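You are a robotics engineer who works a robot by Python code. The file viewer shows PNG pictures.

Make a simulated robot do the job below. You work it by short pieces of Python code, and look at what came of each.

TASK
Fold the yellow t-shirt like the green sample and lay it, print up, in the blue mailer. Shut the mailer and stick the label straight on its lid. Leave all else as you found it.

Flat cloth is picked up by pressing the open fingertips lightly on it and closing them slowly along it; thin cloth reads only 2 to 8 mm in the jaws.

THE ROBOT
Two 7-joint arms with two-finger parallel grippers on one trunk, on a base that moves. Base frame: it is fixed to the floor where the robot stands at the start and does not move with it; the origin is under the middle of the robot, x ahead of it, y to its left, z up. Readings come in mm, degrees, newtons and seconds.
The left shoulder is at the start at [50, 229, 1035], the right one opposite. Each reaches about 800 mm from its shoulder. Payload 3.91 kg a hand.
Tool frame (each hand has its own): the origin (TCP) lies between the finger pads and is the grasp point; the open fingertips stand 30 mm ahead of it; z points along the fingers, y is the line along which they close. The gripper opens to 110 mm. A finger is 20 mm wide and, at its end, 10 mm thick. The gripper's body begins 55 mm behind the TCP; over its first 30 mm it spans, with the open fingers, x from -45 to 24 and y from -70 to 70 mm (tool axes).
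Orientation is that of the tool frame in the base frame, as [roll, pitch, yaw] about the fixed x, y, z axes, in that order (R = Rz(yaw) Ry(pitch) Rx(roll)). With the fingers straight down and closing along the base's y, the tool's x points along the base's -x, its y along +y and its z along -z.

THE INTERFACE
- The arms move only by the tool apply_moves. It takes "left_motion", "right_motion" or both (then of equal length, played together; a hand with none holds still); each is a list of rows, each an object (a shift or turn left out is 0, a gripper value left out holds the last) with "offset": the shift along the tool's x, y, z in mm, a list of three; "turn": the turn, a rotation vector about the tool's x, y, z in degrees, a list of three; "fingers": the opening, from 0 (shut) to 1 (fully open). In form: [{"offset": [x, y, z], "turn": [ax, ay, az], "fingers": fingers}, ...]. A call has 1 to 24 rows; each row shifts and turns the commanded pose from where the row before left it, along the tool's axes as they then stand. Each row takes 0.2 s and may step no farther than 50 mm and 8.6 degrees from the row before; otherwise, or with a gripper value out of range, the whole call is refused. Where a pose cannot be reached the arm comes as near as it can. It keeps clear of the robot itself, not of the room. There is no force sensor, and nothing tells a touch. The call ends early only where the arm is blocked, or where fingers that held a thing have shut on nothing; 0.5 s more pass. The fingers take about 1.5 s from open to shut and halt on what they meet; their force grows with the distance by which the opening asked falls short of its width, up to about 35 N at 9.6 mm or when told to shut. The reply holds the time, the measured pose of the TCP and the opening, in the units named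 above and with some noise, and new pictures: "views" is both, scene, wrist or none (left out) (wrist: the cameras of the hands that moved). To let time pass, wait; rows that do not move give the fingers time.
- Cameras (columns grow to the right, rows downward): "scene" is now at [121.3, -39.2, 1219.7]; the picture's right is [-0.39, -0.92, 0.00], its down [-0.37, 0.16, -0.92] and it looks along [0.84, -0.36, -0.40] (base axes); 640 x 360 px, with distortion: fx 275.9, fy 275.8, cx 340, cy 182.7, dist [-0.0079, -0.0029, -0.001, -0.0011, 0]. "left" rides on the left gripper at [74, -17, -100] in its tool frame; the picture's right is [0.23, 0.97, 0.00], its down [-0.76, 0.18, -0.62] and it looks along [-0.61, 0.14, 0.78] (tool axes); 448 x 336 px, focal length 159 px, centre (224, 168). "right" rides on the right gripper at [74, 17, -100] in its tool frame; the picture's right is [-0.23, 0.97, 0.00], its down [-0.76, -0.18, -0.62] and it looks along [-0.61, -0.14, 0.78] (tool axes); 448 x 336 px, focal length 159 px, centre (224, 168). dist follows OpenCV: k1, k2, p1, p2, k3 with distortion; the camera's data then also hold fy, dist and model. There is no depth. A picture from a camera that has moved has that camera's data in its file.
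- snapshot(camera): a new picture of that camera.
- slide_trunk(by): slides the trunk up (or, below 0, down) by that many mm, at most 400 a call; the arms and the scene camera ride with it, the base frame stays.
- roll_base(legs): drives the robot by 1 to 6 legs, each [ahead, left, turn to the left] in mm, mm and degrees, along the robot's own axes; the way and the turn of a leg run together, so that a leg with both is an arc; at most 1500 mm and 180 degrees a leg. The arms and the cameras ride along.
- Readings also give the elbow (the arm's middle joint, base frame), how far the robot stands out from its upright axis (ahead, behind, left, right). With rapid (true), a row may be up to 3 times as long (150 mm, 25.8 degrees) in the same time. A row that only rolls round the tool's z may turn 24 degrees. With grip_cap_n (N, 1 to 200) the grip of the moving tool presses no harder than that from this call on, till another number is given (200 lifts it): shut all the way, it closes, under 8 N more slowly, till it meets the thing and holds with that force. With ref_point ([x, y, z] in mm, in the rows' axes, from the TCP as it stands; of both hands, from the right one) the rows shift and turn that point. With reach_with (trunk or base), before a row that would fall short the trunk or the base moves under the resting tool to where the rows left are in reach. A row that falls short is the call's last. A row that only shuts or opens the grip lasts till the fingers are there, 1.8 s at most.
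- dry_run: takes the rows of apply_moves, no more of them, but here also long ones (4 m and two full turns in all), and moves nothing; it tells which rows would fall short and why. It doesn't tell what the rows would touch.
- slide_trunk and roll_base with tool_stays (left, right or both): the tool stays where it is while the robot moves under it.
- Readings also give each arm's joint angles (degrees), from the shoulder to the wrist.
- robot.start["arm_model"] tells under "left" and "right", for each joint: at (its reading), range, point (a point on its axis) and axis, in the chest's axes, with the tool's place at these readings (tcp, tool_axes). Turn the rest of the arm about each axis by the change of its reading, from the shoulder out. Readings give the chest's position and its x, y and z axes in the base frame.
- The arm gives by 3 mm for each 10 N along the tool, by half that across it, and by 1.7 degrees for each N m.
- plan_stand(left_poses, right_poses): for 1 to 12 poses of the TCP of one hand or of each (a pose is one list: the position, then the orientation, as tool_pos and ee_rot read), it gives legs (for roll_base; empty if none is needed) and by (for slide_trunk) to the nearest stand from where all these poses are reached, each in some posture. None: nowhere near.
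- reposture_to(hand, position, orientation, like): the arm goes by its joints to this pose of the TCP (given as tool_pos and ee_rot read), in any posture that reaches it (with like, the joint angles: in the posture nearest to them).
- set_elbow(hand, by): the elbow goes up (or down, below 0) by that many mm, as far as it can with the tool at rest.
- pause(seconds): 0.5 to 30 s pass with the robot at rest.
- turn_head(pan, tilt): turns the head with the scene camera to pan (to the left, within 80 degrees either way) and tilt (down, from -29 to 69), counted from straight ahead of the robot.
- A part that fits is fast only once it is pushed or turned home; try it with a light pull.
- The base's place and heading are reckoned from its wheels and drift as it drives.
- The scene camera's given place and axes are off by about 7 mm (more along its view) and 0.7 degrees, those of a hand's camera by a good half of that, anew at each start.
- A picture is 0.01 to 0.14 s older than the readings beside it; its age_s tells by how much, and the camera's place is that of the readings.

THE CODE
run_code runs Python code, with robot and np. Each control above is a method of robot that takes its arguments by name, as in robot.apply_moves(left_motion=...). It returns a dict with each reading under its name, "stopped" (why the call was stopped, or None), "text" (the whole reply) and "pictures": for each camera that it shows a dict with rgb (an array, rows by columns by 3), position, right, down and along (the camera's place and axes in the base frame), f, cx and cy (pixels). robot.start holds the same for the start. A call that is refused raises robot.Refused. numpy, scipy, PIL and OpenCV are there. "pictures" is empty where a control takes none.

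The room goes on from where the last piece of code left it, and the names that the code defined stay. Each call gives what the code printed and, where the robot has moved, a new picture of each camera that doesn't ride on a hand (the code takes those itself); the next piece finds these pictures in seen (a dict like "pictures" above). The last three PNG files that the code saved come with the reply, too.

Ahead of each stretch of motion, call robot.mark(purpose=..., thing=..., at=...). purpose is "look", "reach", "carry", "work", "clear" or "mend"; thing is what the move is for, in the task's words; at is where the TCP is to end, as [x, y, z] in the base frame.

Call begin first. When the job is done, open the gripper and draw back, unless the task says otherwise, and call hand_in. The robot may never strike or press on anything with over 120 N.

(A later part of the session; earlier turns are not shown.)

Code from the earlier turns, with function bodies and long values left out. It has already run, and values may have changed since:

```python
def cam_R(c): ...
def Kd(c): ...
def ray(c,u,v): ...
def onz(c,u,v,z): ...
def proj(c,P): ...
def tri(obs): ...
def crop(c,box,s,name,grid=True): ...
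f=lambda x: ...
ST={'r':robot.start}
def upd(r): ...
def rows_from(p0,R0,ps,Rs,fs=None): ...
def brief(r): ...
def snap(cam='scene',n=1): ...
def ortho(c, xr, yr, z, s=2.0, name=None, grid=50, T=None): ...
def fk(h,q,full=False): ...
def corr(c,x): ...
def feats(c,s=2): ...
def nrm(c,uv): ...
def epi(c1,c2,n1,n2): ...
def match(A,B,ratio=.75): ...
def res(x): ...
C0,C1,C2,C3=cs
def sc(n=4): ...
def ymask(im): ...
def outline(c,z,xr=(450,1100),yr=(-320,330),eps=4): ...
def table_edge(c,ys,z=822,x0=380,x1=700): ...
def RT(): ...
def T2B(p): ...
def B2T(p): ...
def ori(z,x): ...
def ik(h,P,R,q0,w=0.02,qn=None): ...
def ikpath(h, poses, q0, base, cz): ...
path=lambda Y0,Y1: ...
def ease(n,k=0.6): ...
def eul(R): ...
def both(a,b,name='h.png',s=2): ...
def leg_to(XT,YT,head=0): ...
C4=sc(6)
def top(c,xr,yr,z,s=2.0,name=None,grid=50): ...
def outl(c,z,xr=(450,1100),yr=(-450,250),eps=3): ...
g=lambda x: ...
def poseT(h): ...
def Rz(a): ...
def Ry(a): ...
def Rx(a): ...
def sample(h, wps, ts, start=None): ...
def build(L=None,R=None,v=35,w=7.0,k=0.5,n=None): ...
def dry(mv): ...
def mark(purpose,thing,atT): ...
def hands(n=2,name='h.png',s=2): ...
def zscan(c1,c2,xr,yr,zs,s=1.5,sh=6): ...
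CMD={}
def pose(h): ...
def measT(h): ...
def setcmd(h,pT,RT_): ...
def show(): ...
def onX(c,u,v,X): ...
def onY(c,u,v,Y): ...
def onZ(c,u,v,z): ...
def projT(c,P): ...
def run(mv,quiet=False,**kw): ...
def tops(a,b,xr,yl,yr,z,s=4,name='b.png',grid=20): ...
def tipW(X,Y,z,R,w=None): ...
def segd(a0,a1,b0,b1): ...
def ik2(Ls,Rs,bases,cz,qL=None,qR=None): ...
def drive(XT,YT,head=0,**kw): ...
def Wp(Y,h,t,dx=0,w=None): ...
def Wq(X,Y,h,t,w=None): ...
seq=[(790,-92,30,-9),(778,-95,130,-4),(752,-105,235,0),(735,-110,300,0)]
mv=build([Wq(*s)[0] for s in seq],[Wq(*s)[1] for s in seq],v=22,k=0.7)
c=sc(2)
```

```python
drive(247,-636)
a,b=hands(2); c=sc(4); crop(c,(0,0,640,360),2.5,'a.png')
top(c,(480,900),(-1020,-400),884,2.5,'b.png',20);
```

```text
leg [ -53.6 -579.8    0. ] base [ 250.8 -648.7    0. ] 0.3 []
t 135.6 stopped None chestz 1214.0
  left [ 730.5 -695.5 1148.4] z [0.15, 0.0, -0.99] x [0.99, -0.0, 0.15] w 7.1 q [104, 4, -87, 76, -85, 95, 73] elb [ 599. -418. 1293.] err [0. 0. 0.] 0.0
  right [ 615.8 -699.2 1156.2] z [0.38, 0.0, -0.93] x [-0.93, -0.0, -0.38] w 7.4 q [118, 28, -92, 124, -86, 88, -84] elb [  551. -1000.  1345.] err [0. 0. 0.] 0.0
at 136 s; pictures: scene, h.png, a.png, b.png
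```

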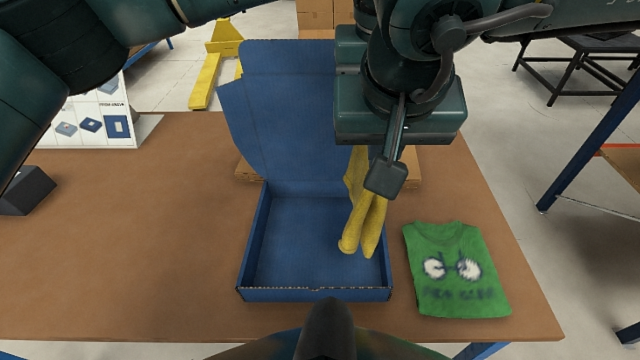

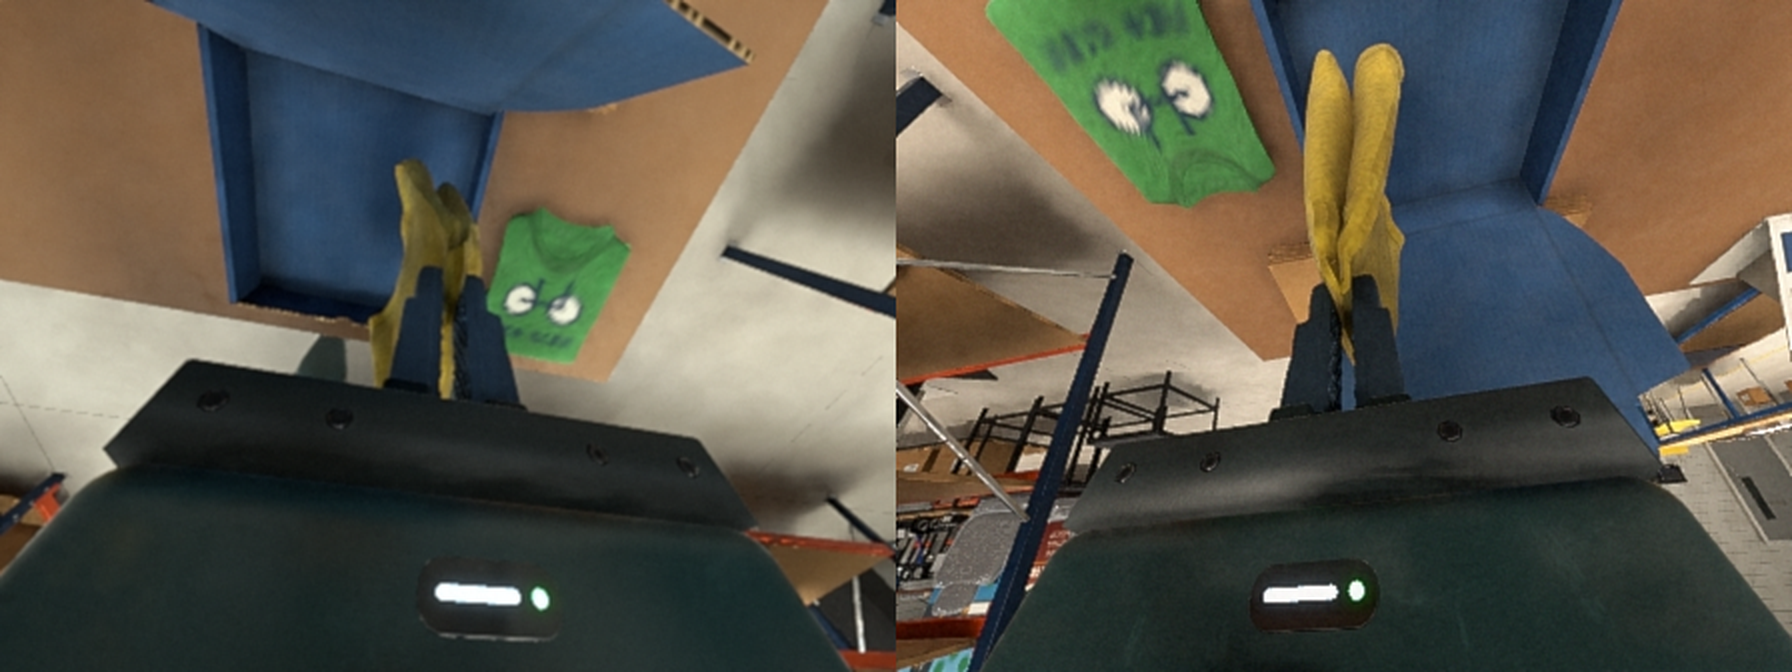

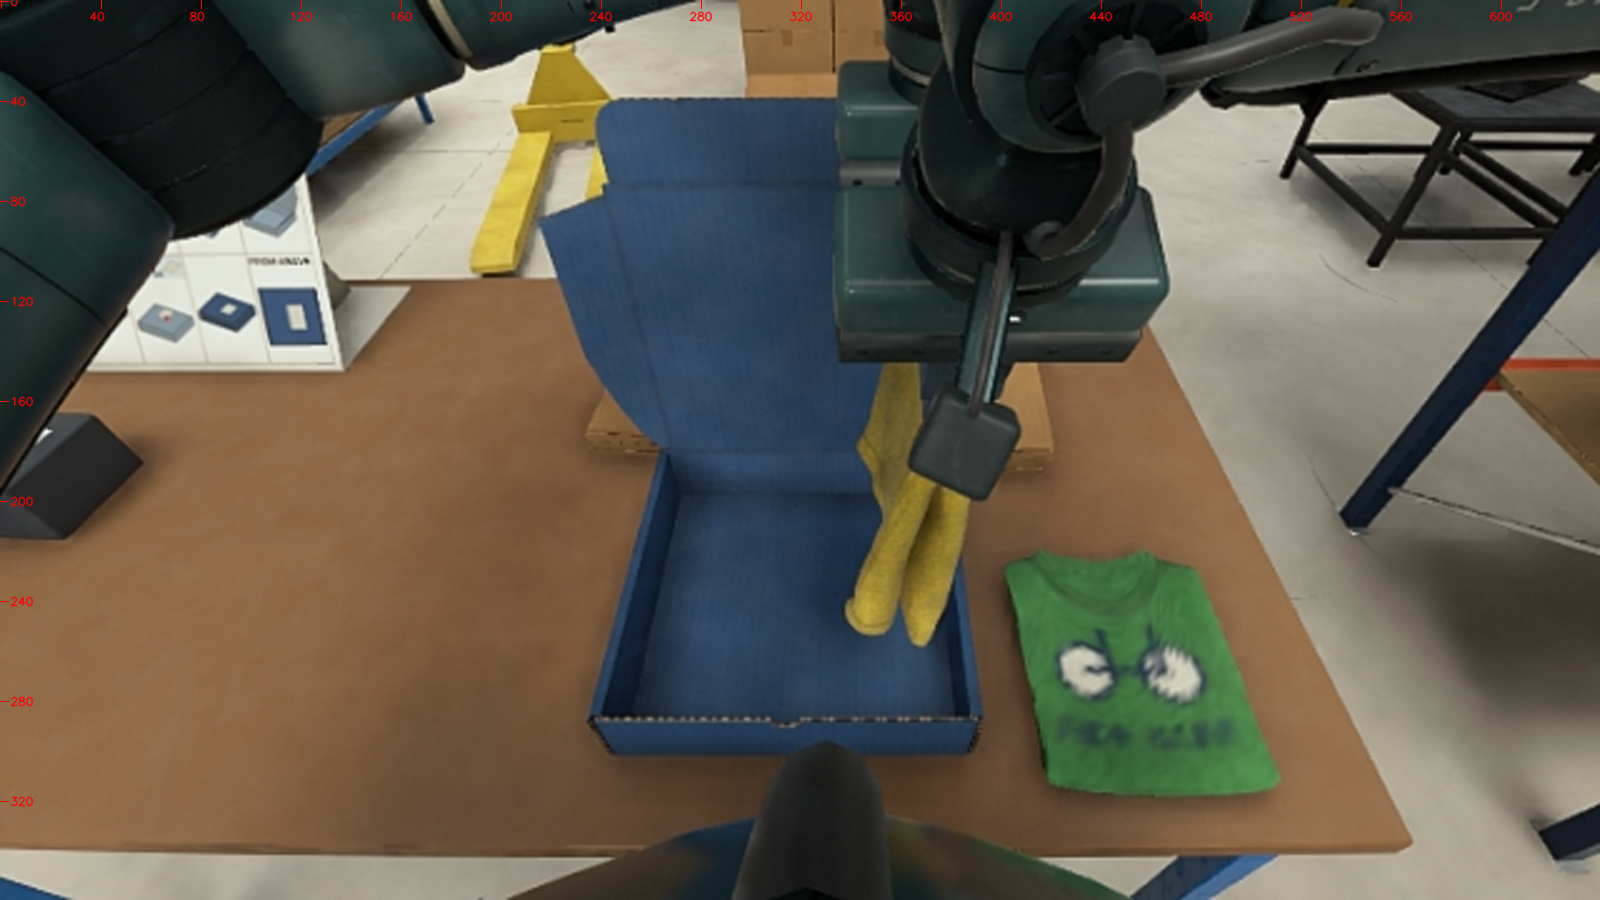

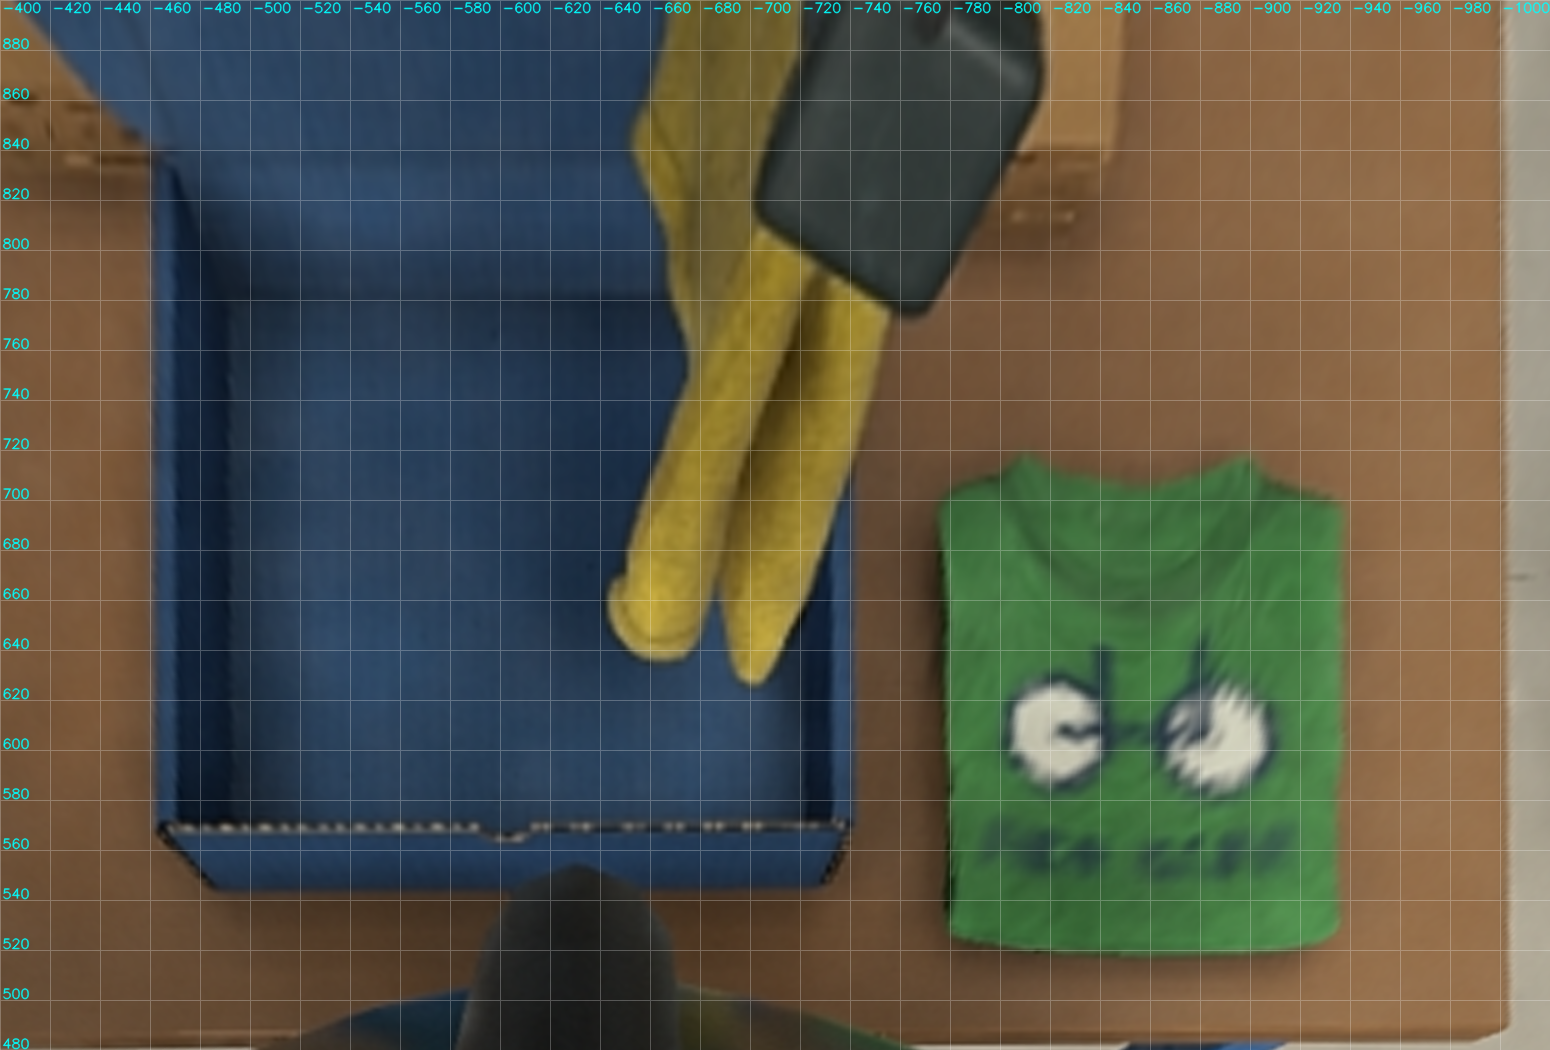

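```python
C5=c;LH5=a;RH5=b
print(B2T(tri([(c,368,258),(b,g(1326-896),g(50))])[0]),B2T(tri([(c,348,253),(b,g(1383-896),g(45))])[0]))
print(onX(c,368,258,592),onX(c,348,253,592),onX(c,343,178,765),onX(a,g(405),g(162),765),onX(a,g(445),g(183),765))
print(B2T(tri([(c,343,178),(a,g(403),g(165))])[0]))
print('lid L',onX(c,608/2.5,184/2.5,840),'wing',onX(c,540/2.5,218/2.5,840),'top',onX(c,700/2.5,98/2.5,840))
t=tri([(c,540/2.5-.3,218/2.5-.3),(b,g(1690-896),g(382))]);print('wing L',B2T(t[0]),t[1])
```

```text
[ 610.7 -694.5  915.5] [ 604.6 -657.   947.4]
[ 592.  -694.8  946.6] [ 592.  -661.3  962.6] [ 765.  -653.6  961.9] [ 765.  -633.5  708.3] [ 765.  -691.2  923.8]
[ 772.5 -653.2  954.6]
lid L [ 840.  -476.5 1147. ] wing [ 840.  -420.  1121.6] top [ 840.  -550.7 1203.9]
wing L [ 816.9 -437.6 1141.2] [8.3, 8.3]
at 136 s; pictures: none, as the robot has not moved
```

```python
Xc=683
seq=[(Xc,-760,292,0),(Xc,-797,262,0),(Xc,-795,226,0),(Xc,-768,212,0),(Xc,-705,192,0),(Xc,-660,150,2)]
mv=build([Wq(*s)[0] for s in seq],[Wq(*s)[1] for s in seq],v=15,k=0.4); dry(mv)
sv=dict(CMD)
for h,w in zip(('left','right'),Wq(*seq[-1])): setcmd(h,w[0],w[1])
CMD.clear();CMD.update(sv)
seq2=seq+[(Xc,-590,80,5),(Xc,-515,22,10)]
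dry(build([Wq(*s)[0] for s in seq2],[Wq(*s)[1] for s in seq2],v=25,k=0.4))
```

```text
26 rows: every row is in reach
25 rows: every row is in reach
at 136 s; pictures: scene
```

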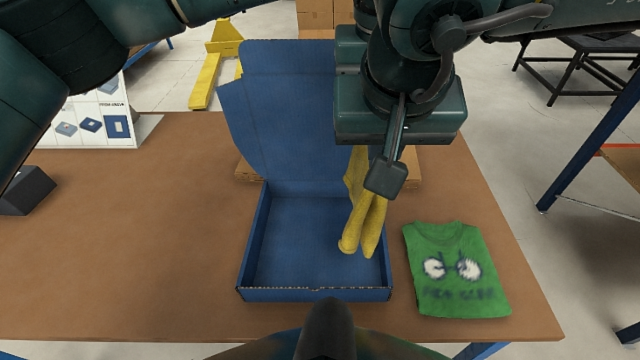

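```python
seq=[(Xc,-760,292,0),(Xc,-797,265,0),(Xc,-794,234,0)]
mv=build([Wq(*s)[0] for s in seq],[Wq(*s)[1] for s in seq],v=14,k=0.6); run(mv)
a,b=hands(2); c=sc(2); crop(c,(280,150,540,340),5,'a.png')
```

```text
14 rows
t 139.6 stopped None chestz 1214.3
  left [ 732.8 -793.3 1081.8] z [0.15, 0.01, -0.99] x [0.99, -0.0, 0.15] w 7.1 q [99, -15, -92, 57, -89, 89, 72] elb [ 589. -516. 1259.] err [ 0.5 -0.8 -0.8] 0.3
  right [ 618.  -795.4 1090.8] z [0.38, 0.0, -0.93] x [-0.93, 0.0, -0.38] w 7.4 q [110, 48, -99, 136, -98, 84, -92] elb [  508. -1093.  1289.] err [ 0.2  0.1 -0. ] 0.1
at 140 s; pictures: scene, h.png, a.png
```

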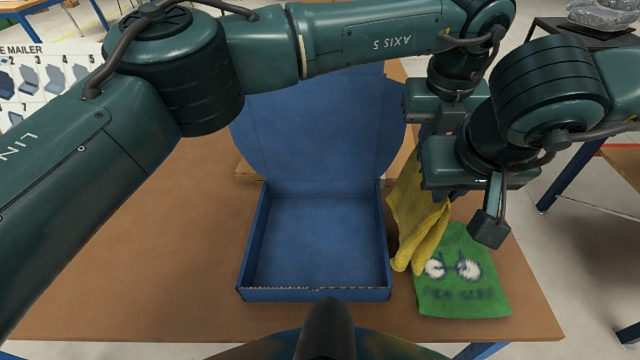

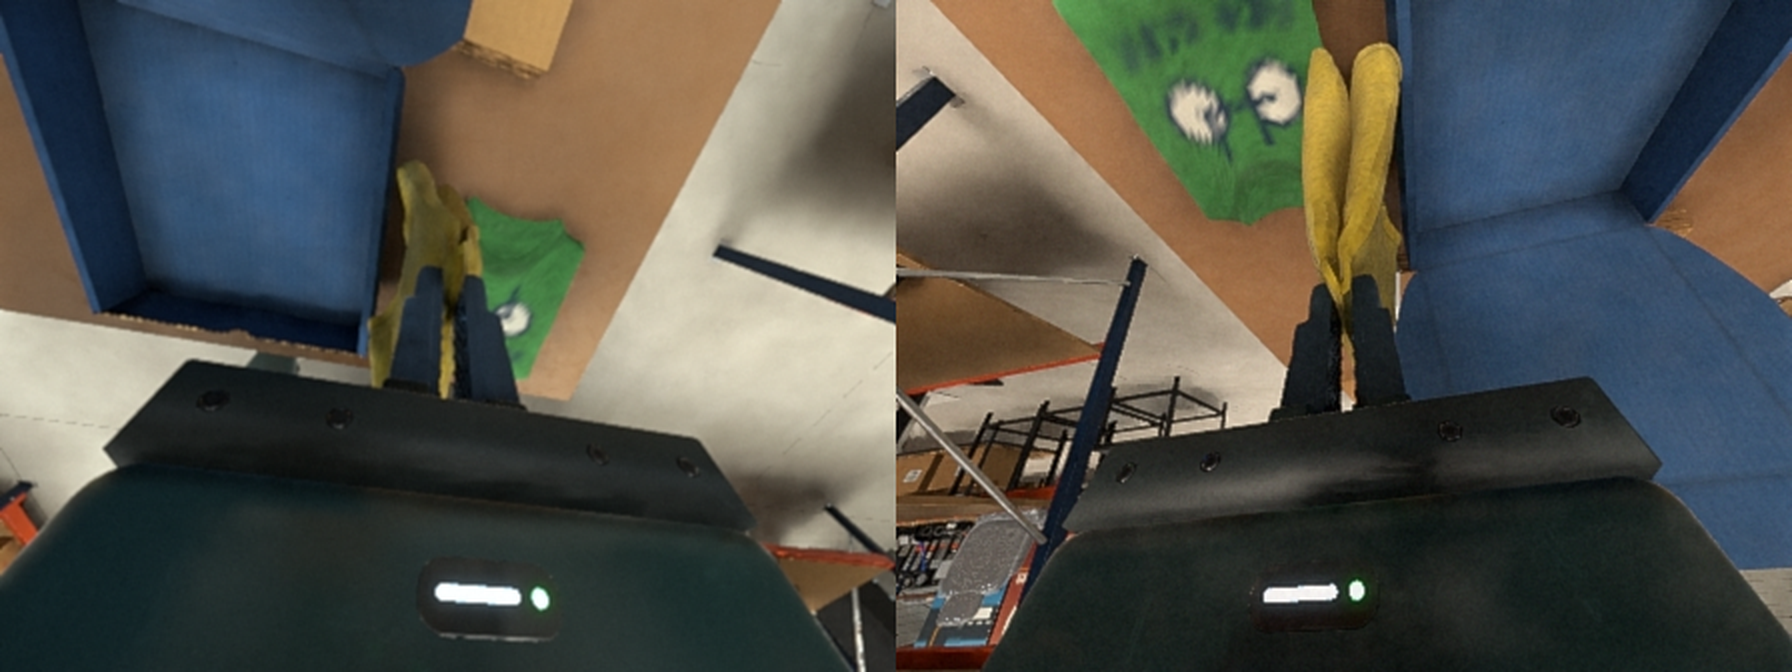

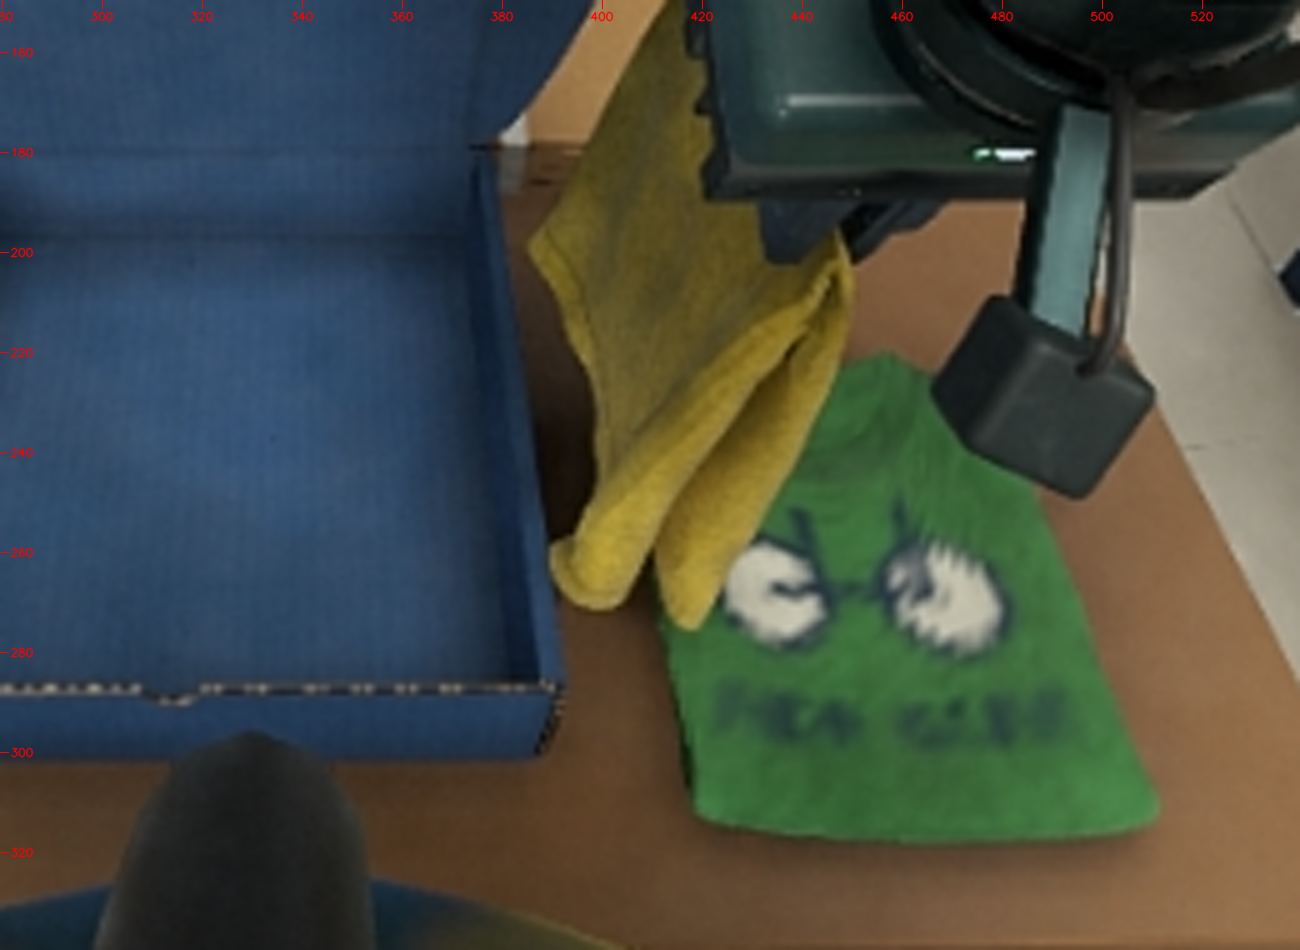

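```python
dsh=T2B([2,-97,-66])-T2B([0,0,0])
C5s=dict(C5); C5s['position']=C5['position']+dsh
for nm,u1,u2 in (('hem far',(343,178),(385.5,198)),('hem near tip',(338,243),(389.5,262)),('hem near low',(349,253.5),(399,271.5)),('collar near',(368.5,258),(417.5,275.5))):
    t=tri([(C5s,*u1),(c,*u2)]); print(nm,B2T(t[0]),t[1])
```

```text
hem far [ 775.8 -750.8  887.3] [0.2, 0.2]
hem near tip [ 618.2 -741.5  886.2] [0.8, 0.8]
hem near low [ 607.5 -760.4  869.8] [0.9, 0.9]
collar near [ 598.2 -793.3  871.8] [0.6, 0.6]
at 140 s; pictures: none, as the robot has not moved
```

```python
seq=[(Xc,-800,226,0),(Xc,-790,214,0),(Xc,-760,207,0),(Xc,-705,188,0),(Xc,-655,140,2)]
mv=build([Wq(*s)[0] for s in seq],[Wq(*s)[1] for s in seq],v=11,k=0.4); run(mv)
a,b=hands(2); c=sc(2); crop(c,(220,130,480,320),5,'a.png')
```

```text
21 rows
t 144.5 stopped None chestz 1213.4
  left [ 731.9 -653.4  988.6] z [0.15, -0.03, -0.99] x [0.99, 0.0, 0.15] w 7.1 q [91, 13, -98, 88, -97, 78, 76] elb [ 605. -366. 1216.] err [-0.4 -0.9 -0. ] 0.5
  right [ 617.9 -656.   996.7] z [0.37, -0.03, -0.93] x [-0.93, -0.01, -0.37] w 7.4 q [98, 15, -105, 121, -111, 83, -71] elb [ 601. -935. 1251.] err [ 0.2 -0.5 -0.1] 0.3
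at 145 s; pictures: scene, h.png, a.png
```

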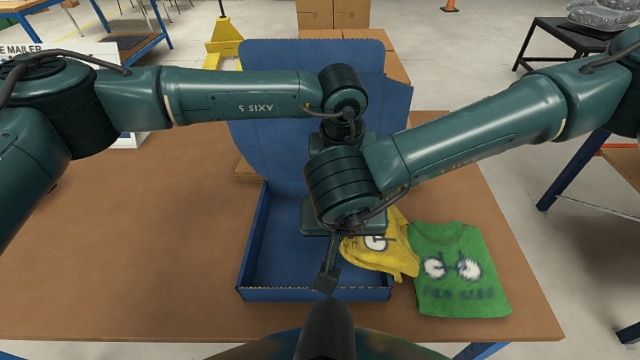

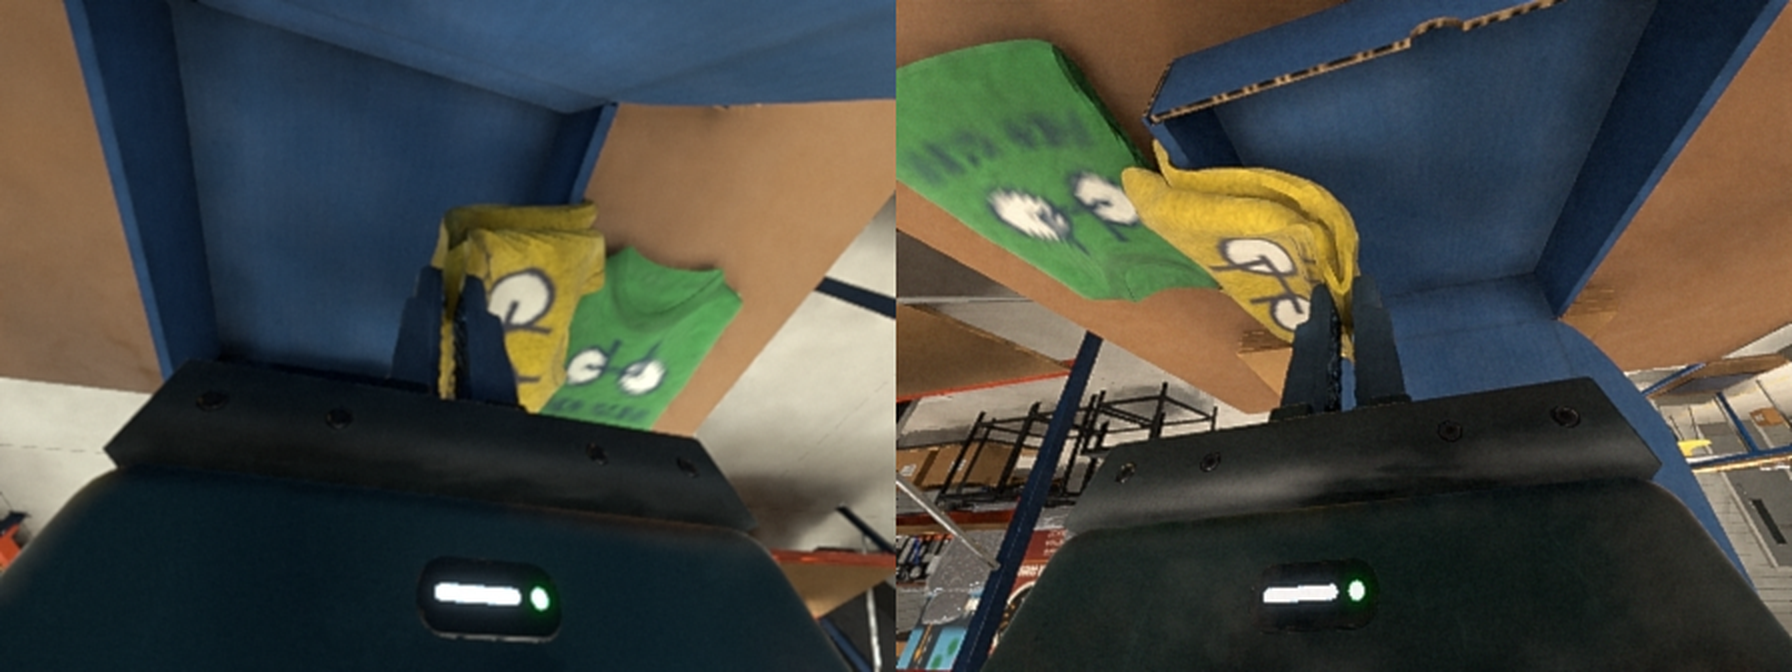

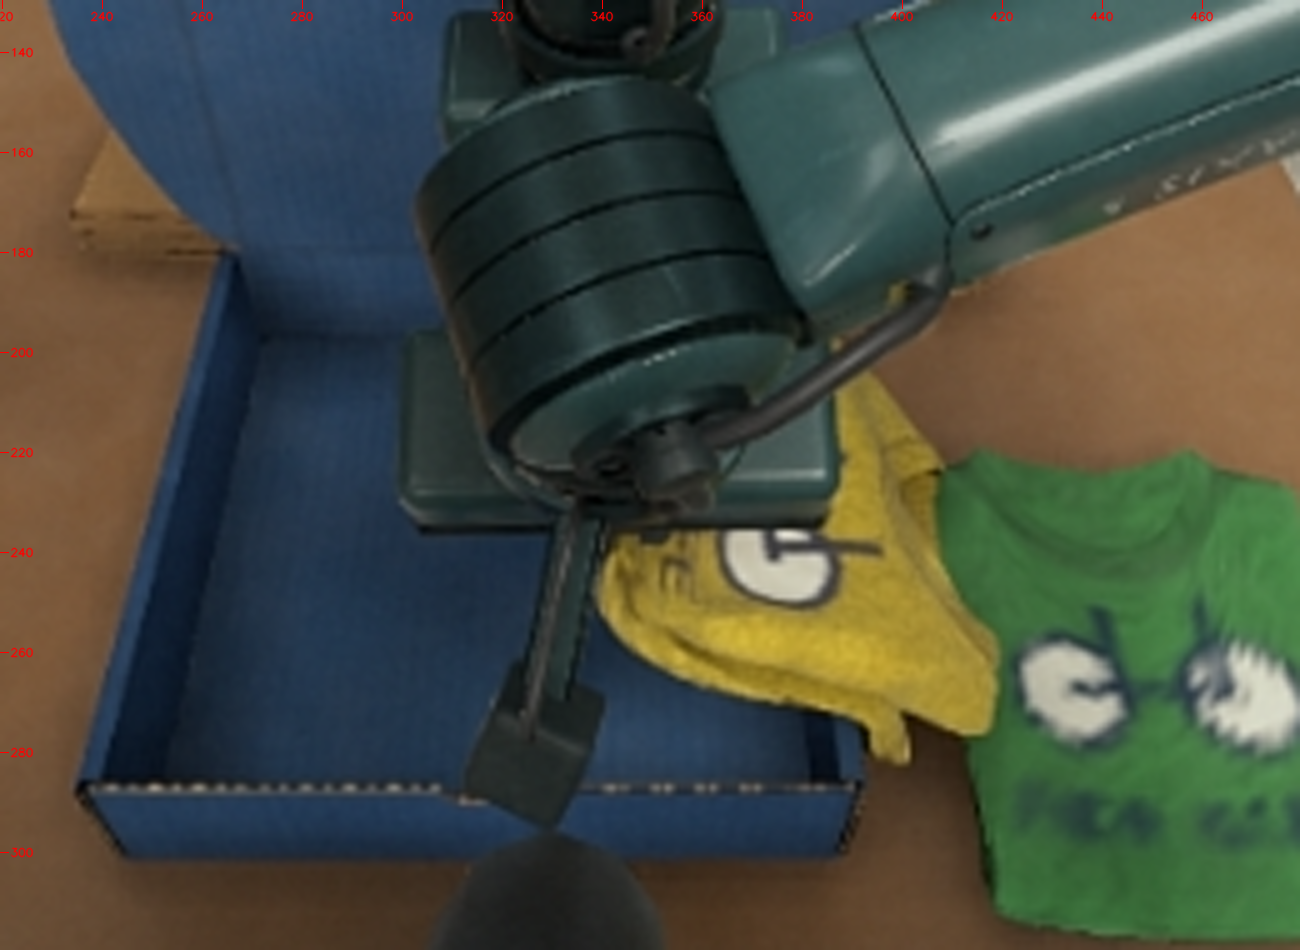

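```python
seq=[(686,-608,95,4),(688,-560,54,7),(688,-518,26,9)]
mv=build([Wq(*s)[0] for s in seq],[Wq(*s)[1] for s in seq],v=11,k=0.5); dry(mv); run(mv)
a,b=hands(2); c=sc(3); crop(c,(220,130,480,320),5,'a.png')
```

```text
22 rows: every row is in reach
22 rows
t 149.4 stopped None chestz 1214.4
  left [ 736.4 -512.2  874.1] z [0.16, -0.15, -0.98] x [0.99, 0.03, 0.15] w 7.1 q [79, 37, -104, 95, -105, 59, 64] elb [ 553. -247. 1161.] err [-0.9 -0.3 -0.2] 0.2
  right [ 623.  -515.2  882.5] z [0.37, -0.14, -0.92] x [-0.93, -0.06, -0.37] w 7.4 q [83, -17, -113, 81, -114, 82, -76] elb [ 586. -764. 1170.] err [ 0.2 -0.1  0. ] 0.2
at 149 s; pictures: scene, h.png, a.png
```

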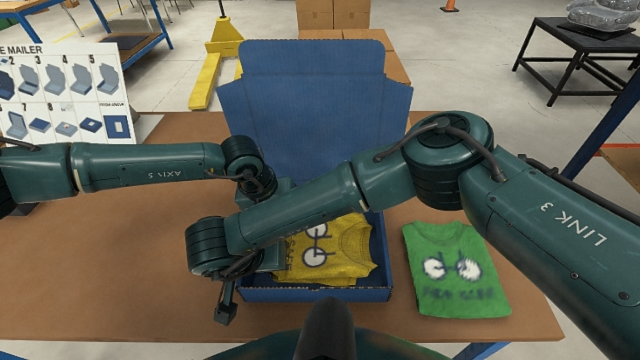

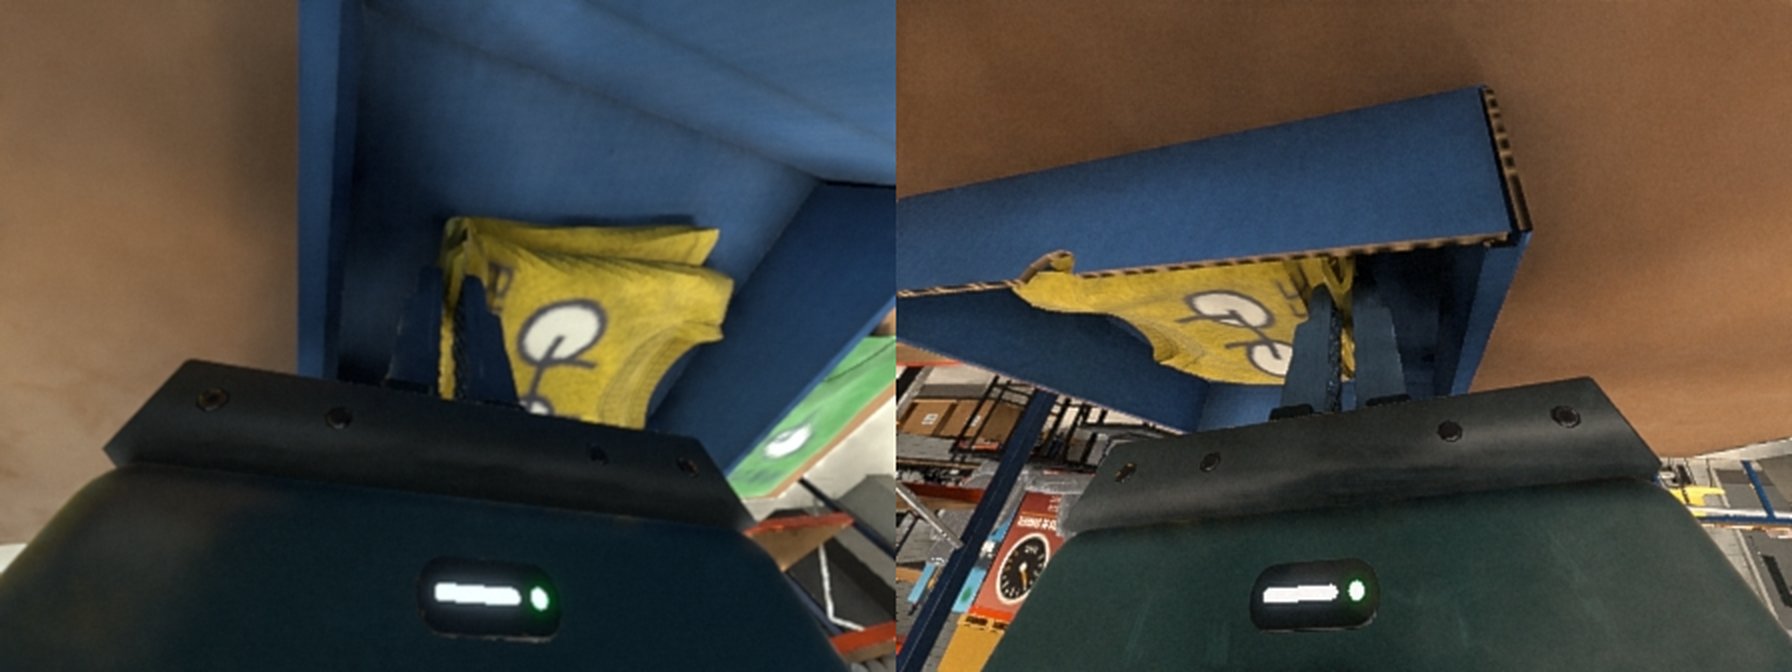

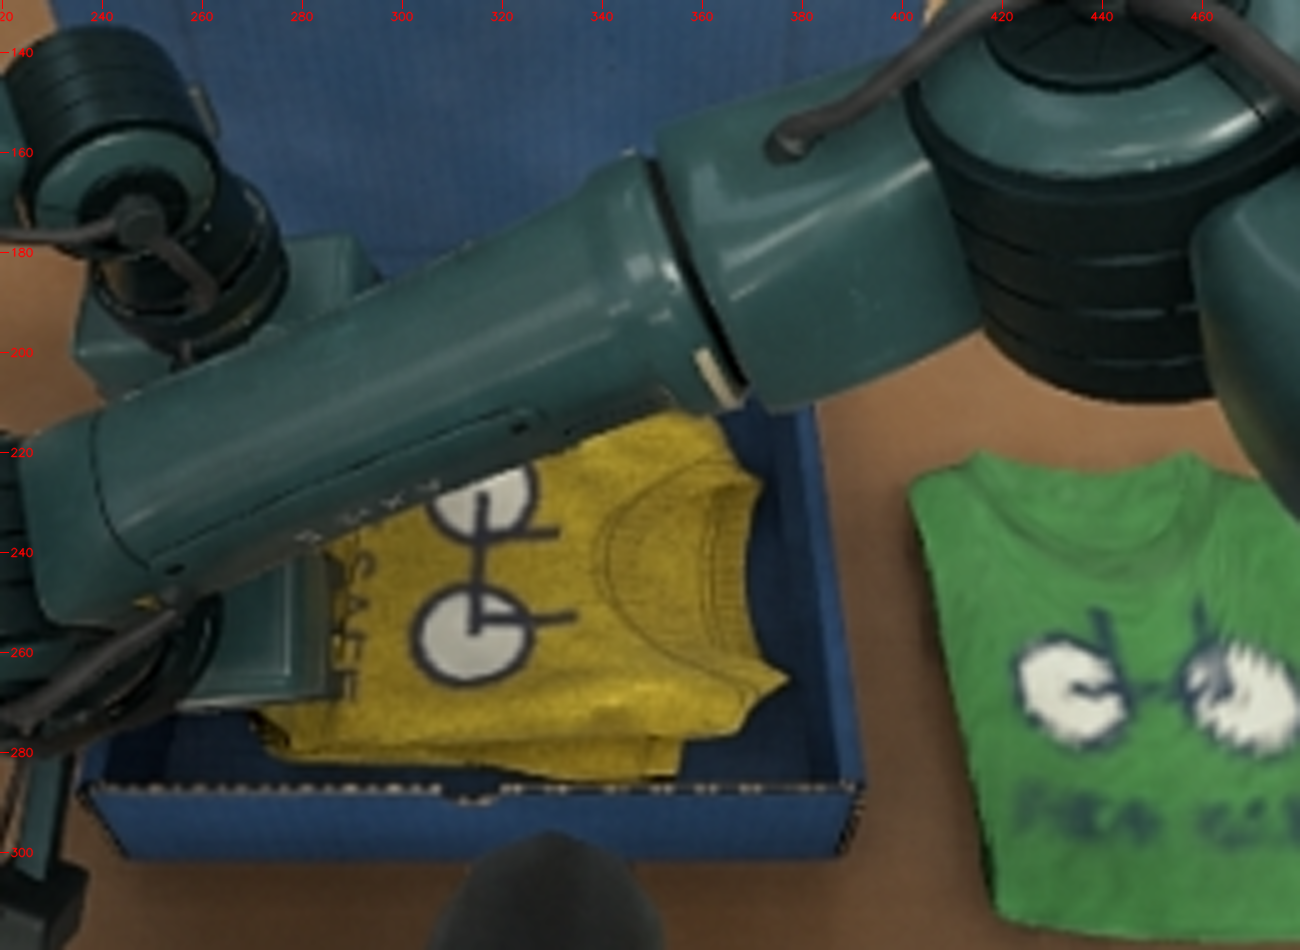

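```python
print(onZ(c,377.5,265,845),onZ(c,356,284,830),onZ(c,366,276,845),onZ(c,276,282,840))
seq=[(688,-513,20,8,0)]
m1=build([Wq(*s[:4])[0] for s in seq],[Wq(*s[:4])[1] for s in seq],v=4,k=0); run(m1,quiet=True)
mark('clear','yellow t-shirt',[688,-520,960])
seq=[(688,-508,20,5,20),(688,-501,20,0,20),(688,-501,34,0,20)]
m2=build([Wq(*s)[0] for s in seq],[Wq(*s)[1] for s in seq],v=4,w=2,k=0); run(m2,quiet=True)
seq=[(688,-502,70,0,20),(686,-510,105,0,20)]
m3=build([Wq(*s)[0] for s in seq],[Wq(*s)[1] for s in seq],v=20,k=0.4); run(m3)
a,b=hands(2); c=sc(3); crop(c,(220,130,480,320),5,'a.png')
```

```text
[ 632.9 -724.1  845. ] [ 599.7 -680.   830. ] [ 609.3 -699.4  845. ] [ 598.7 -523.1  840. ]
5 rows
t 153.7 stopped None chestz 1214.3
  left [ 734.9 -509.3  954.2] z [0.15, 0.0, -0.99] x [0.99, 0.0, 0.15] w 20.0 q [89, 36, -101, 100, -102, 75, 67] elb [ 562. -253. 1204.] err [-0.4 -0.8  0.6] 0.3
  right [ 620.1 -512.2  961.8] z [0.38, 0.0, -0.93] x [-0.93, -0.0, -0.38] w 20.5 q [91, -11, -104, 94, -112, 82, -72] elb [ 600. -798. 1214.] err [-0.7 -0.7 -0. ] 0.2
at 154 s; pictures: scene, h.png, a.png
```

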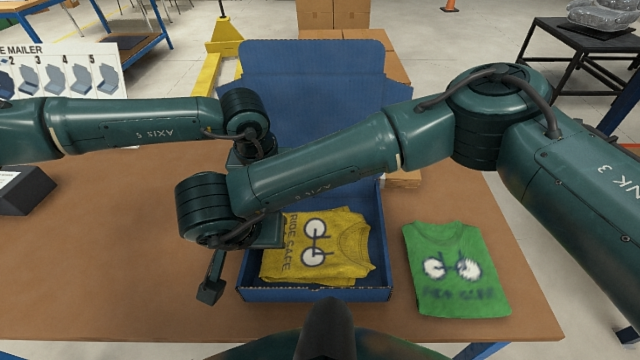

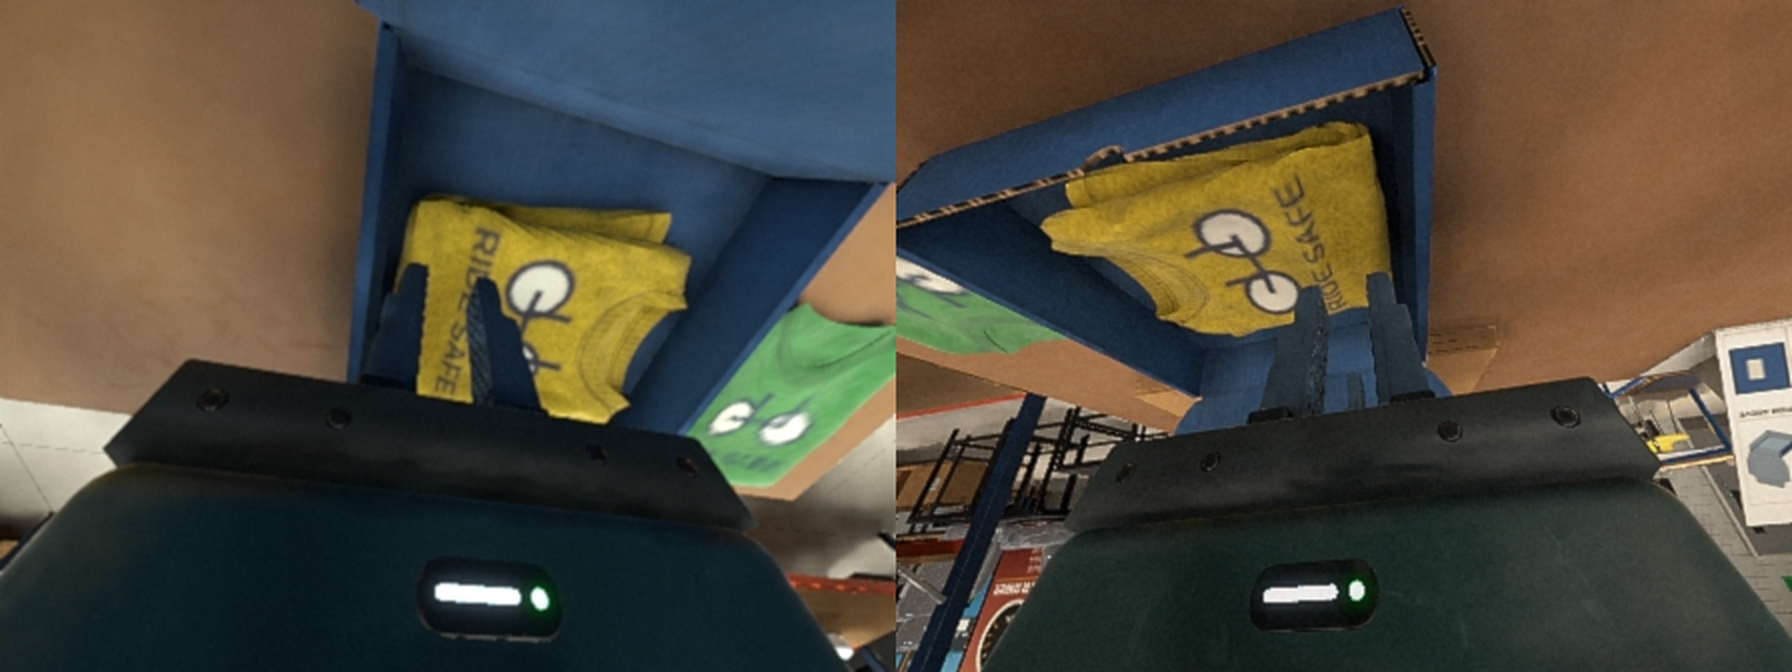

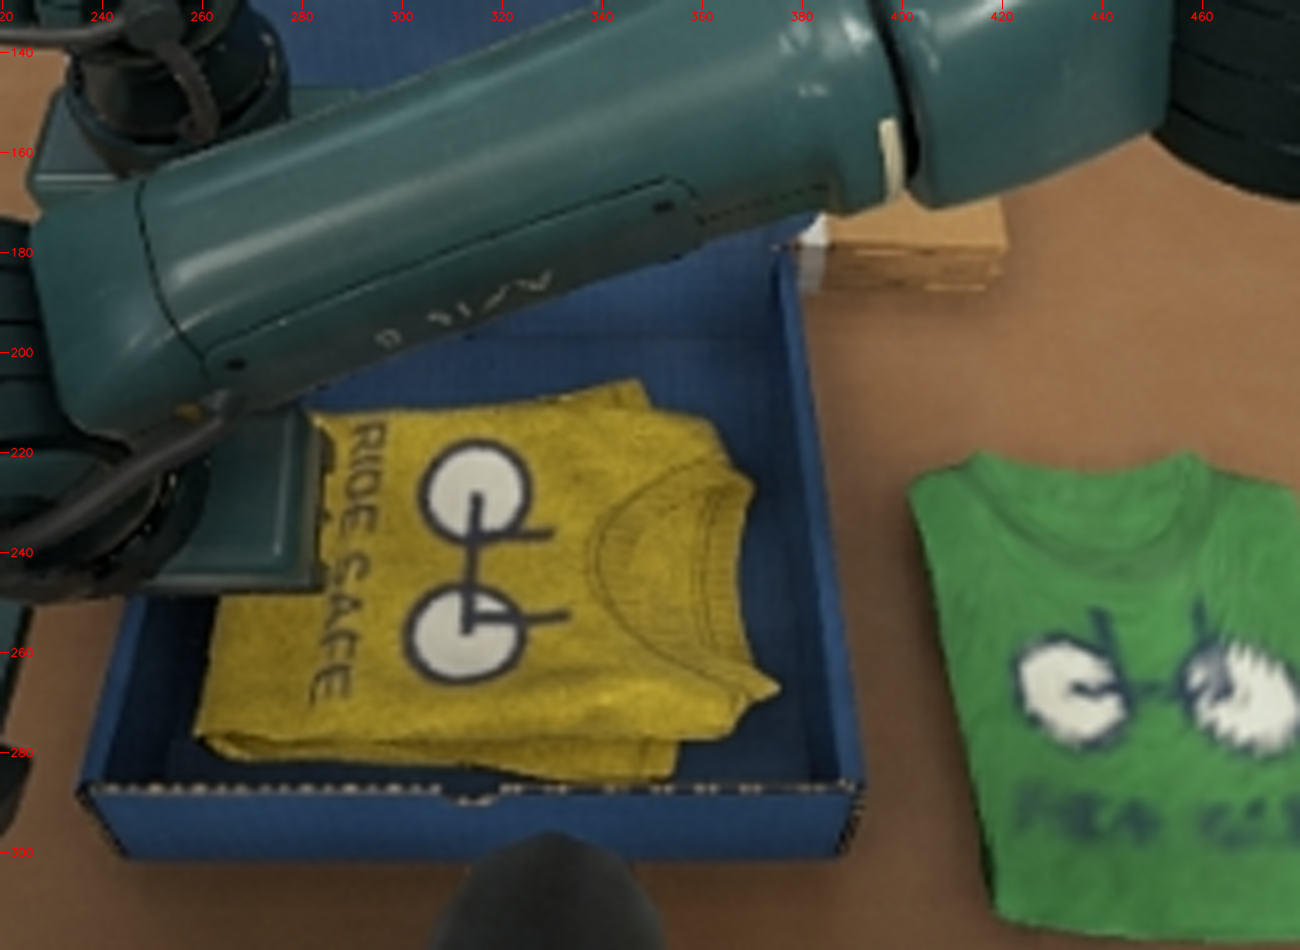

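```python
C6=c;LH6=a;RH6=b
top(c,(500,860),(-1000,-440),843,2.8,'a.png',20);
k5=lambda x,y:(220+(x+.5)/5-.5,130+(y+.5)/5-.5)
for nm,u,l,r_ in (('wheel far',(476,494),(540,287),(1272,293)),('wheel near',(466,632),None,(1233,236)),('collar far',(754,484),(687,310),None),('collar near',(781,688),(630,407),(1053,250)),
  ('hem far corner',(637,379),(670,212),None),('hem near corner',(673,777),None,(1064,183)),('sh far',(712,421),(690,252),None),('sh near',(730,736),None,(1041,222)),('fold near',(195,736),None,(1372,137)),('R',(370,432),(487,237),None),('E',(330,695),None,(1286,183))):
    ob=[(c,*k5(*u))]
    if l: ob.append((a,g(l[0]),g(l[1])))
    if r_: ob.append((b,g(r_[0]-896),g(r_[1])))
    t=tri(ob); print(nm,B2T(t[0]),t[1])
for nm,u,l,r_ in (('g wheel L',(1088/2.5,668/2.5),(520,298),(1186,89)),('g wheel R',(1172/2.5,672/2.5),(565,308),(1124,106))):
    t=tri([(C5,*u),(LH5,g(l[0]),g(l[1])),(RH5,g(r_[0]-896),g(r_[1]))]); print(nm,B2T(t[0]),t[1])
crop(a,(170,60,400,240),6,'b.png',grid=False);crop(b,(50,0,280,180),6,'c.png',grid=False)
```

```text
wheel far [ 725.  -588.6  844.7] [3.1, 3.9, 3.9]
wheel near [ 654.9 -590.5  847.5] [3.2, 3.2]
collar far [ 731.5 -715.7  836.4] [2.4, 2.4]
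collar near [ 632.1 -716.8  843.3] [4.7, 3.7, 5.4]
hem far corner [ 796.2 -662.3  832.6] [3.2, 3.2]
hem near corner [ 601.7 -676.3  829.3] [3.4, 3.4]
sh far [ 774.  -698.4  827.3] [3.4, 3.4]
sh near [ 611.5 -698.3  845.8] [3.8, 3.8]
fold near [ 610.7 -487.   848.2] [5.1, 5.1]
R [ 753.1 -537.2  848. ] [2.5, 2.5]
E [ 624.1 -539.3  851.8] [2.9, 2.9]
g wheel L [ 635.  -839.3  831.4] [5.1, 4.5, 1.2]
g wheel R [ 633.5 -910.9  828.2] [3.7, 2.8, 1.8]
at 154 s; pictures: a.png, b.png, c.png
```

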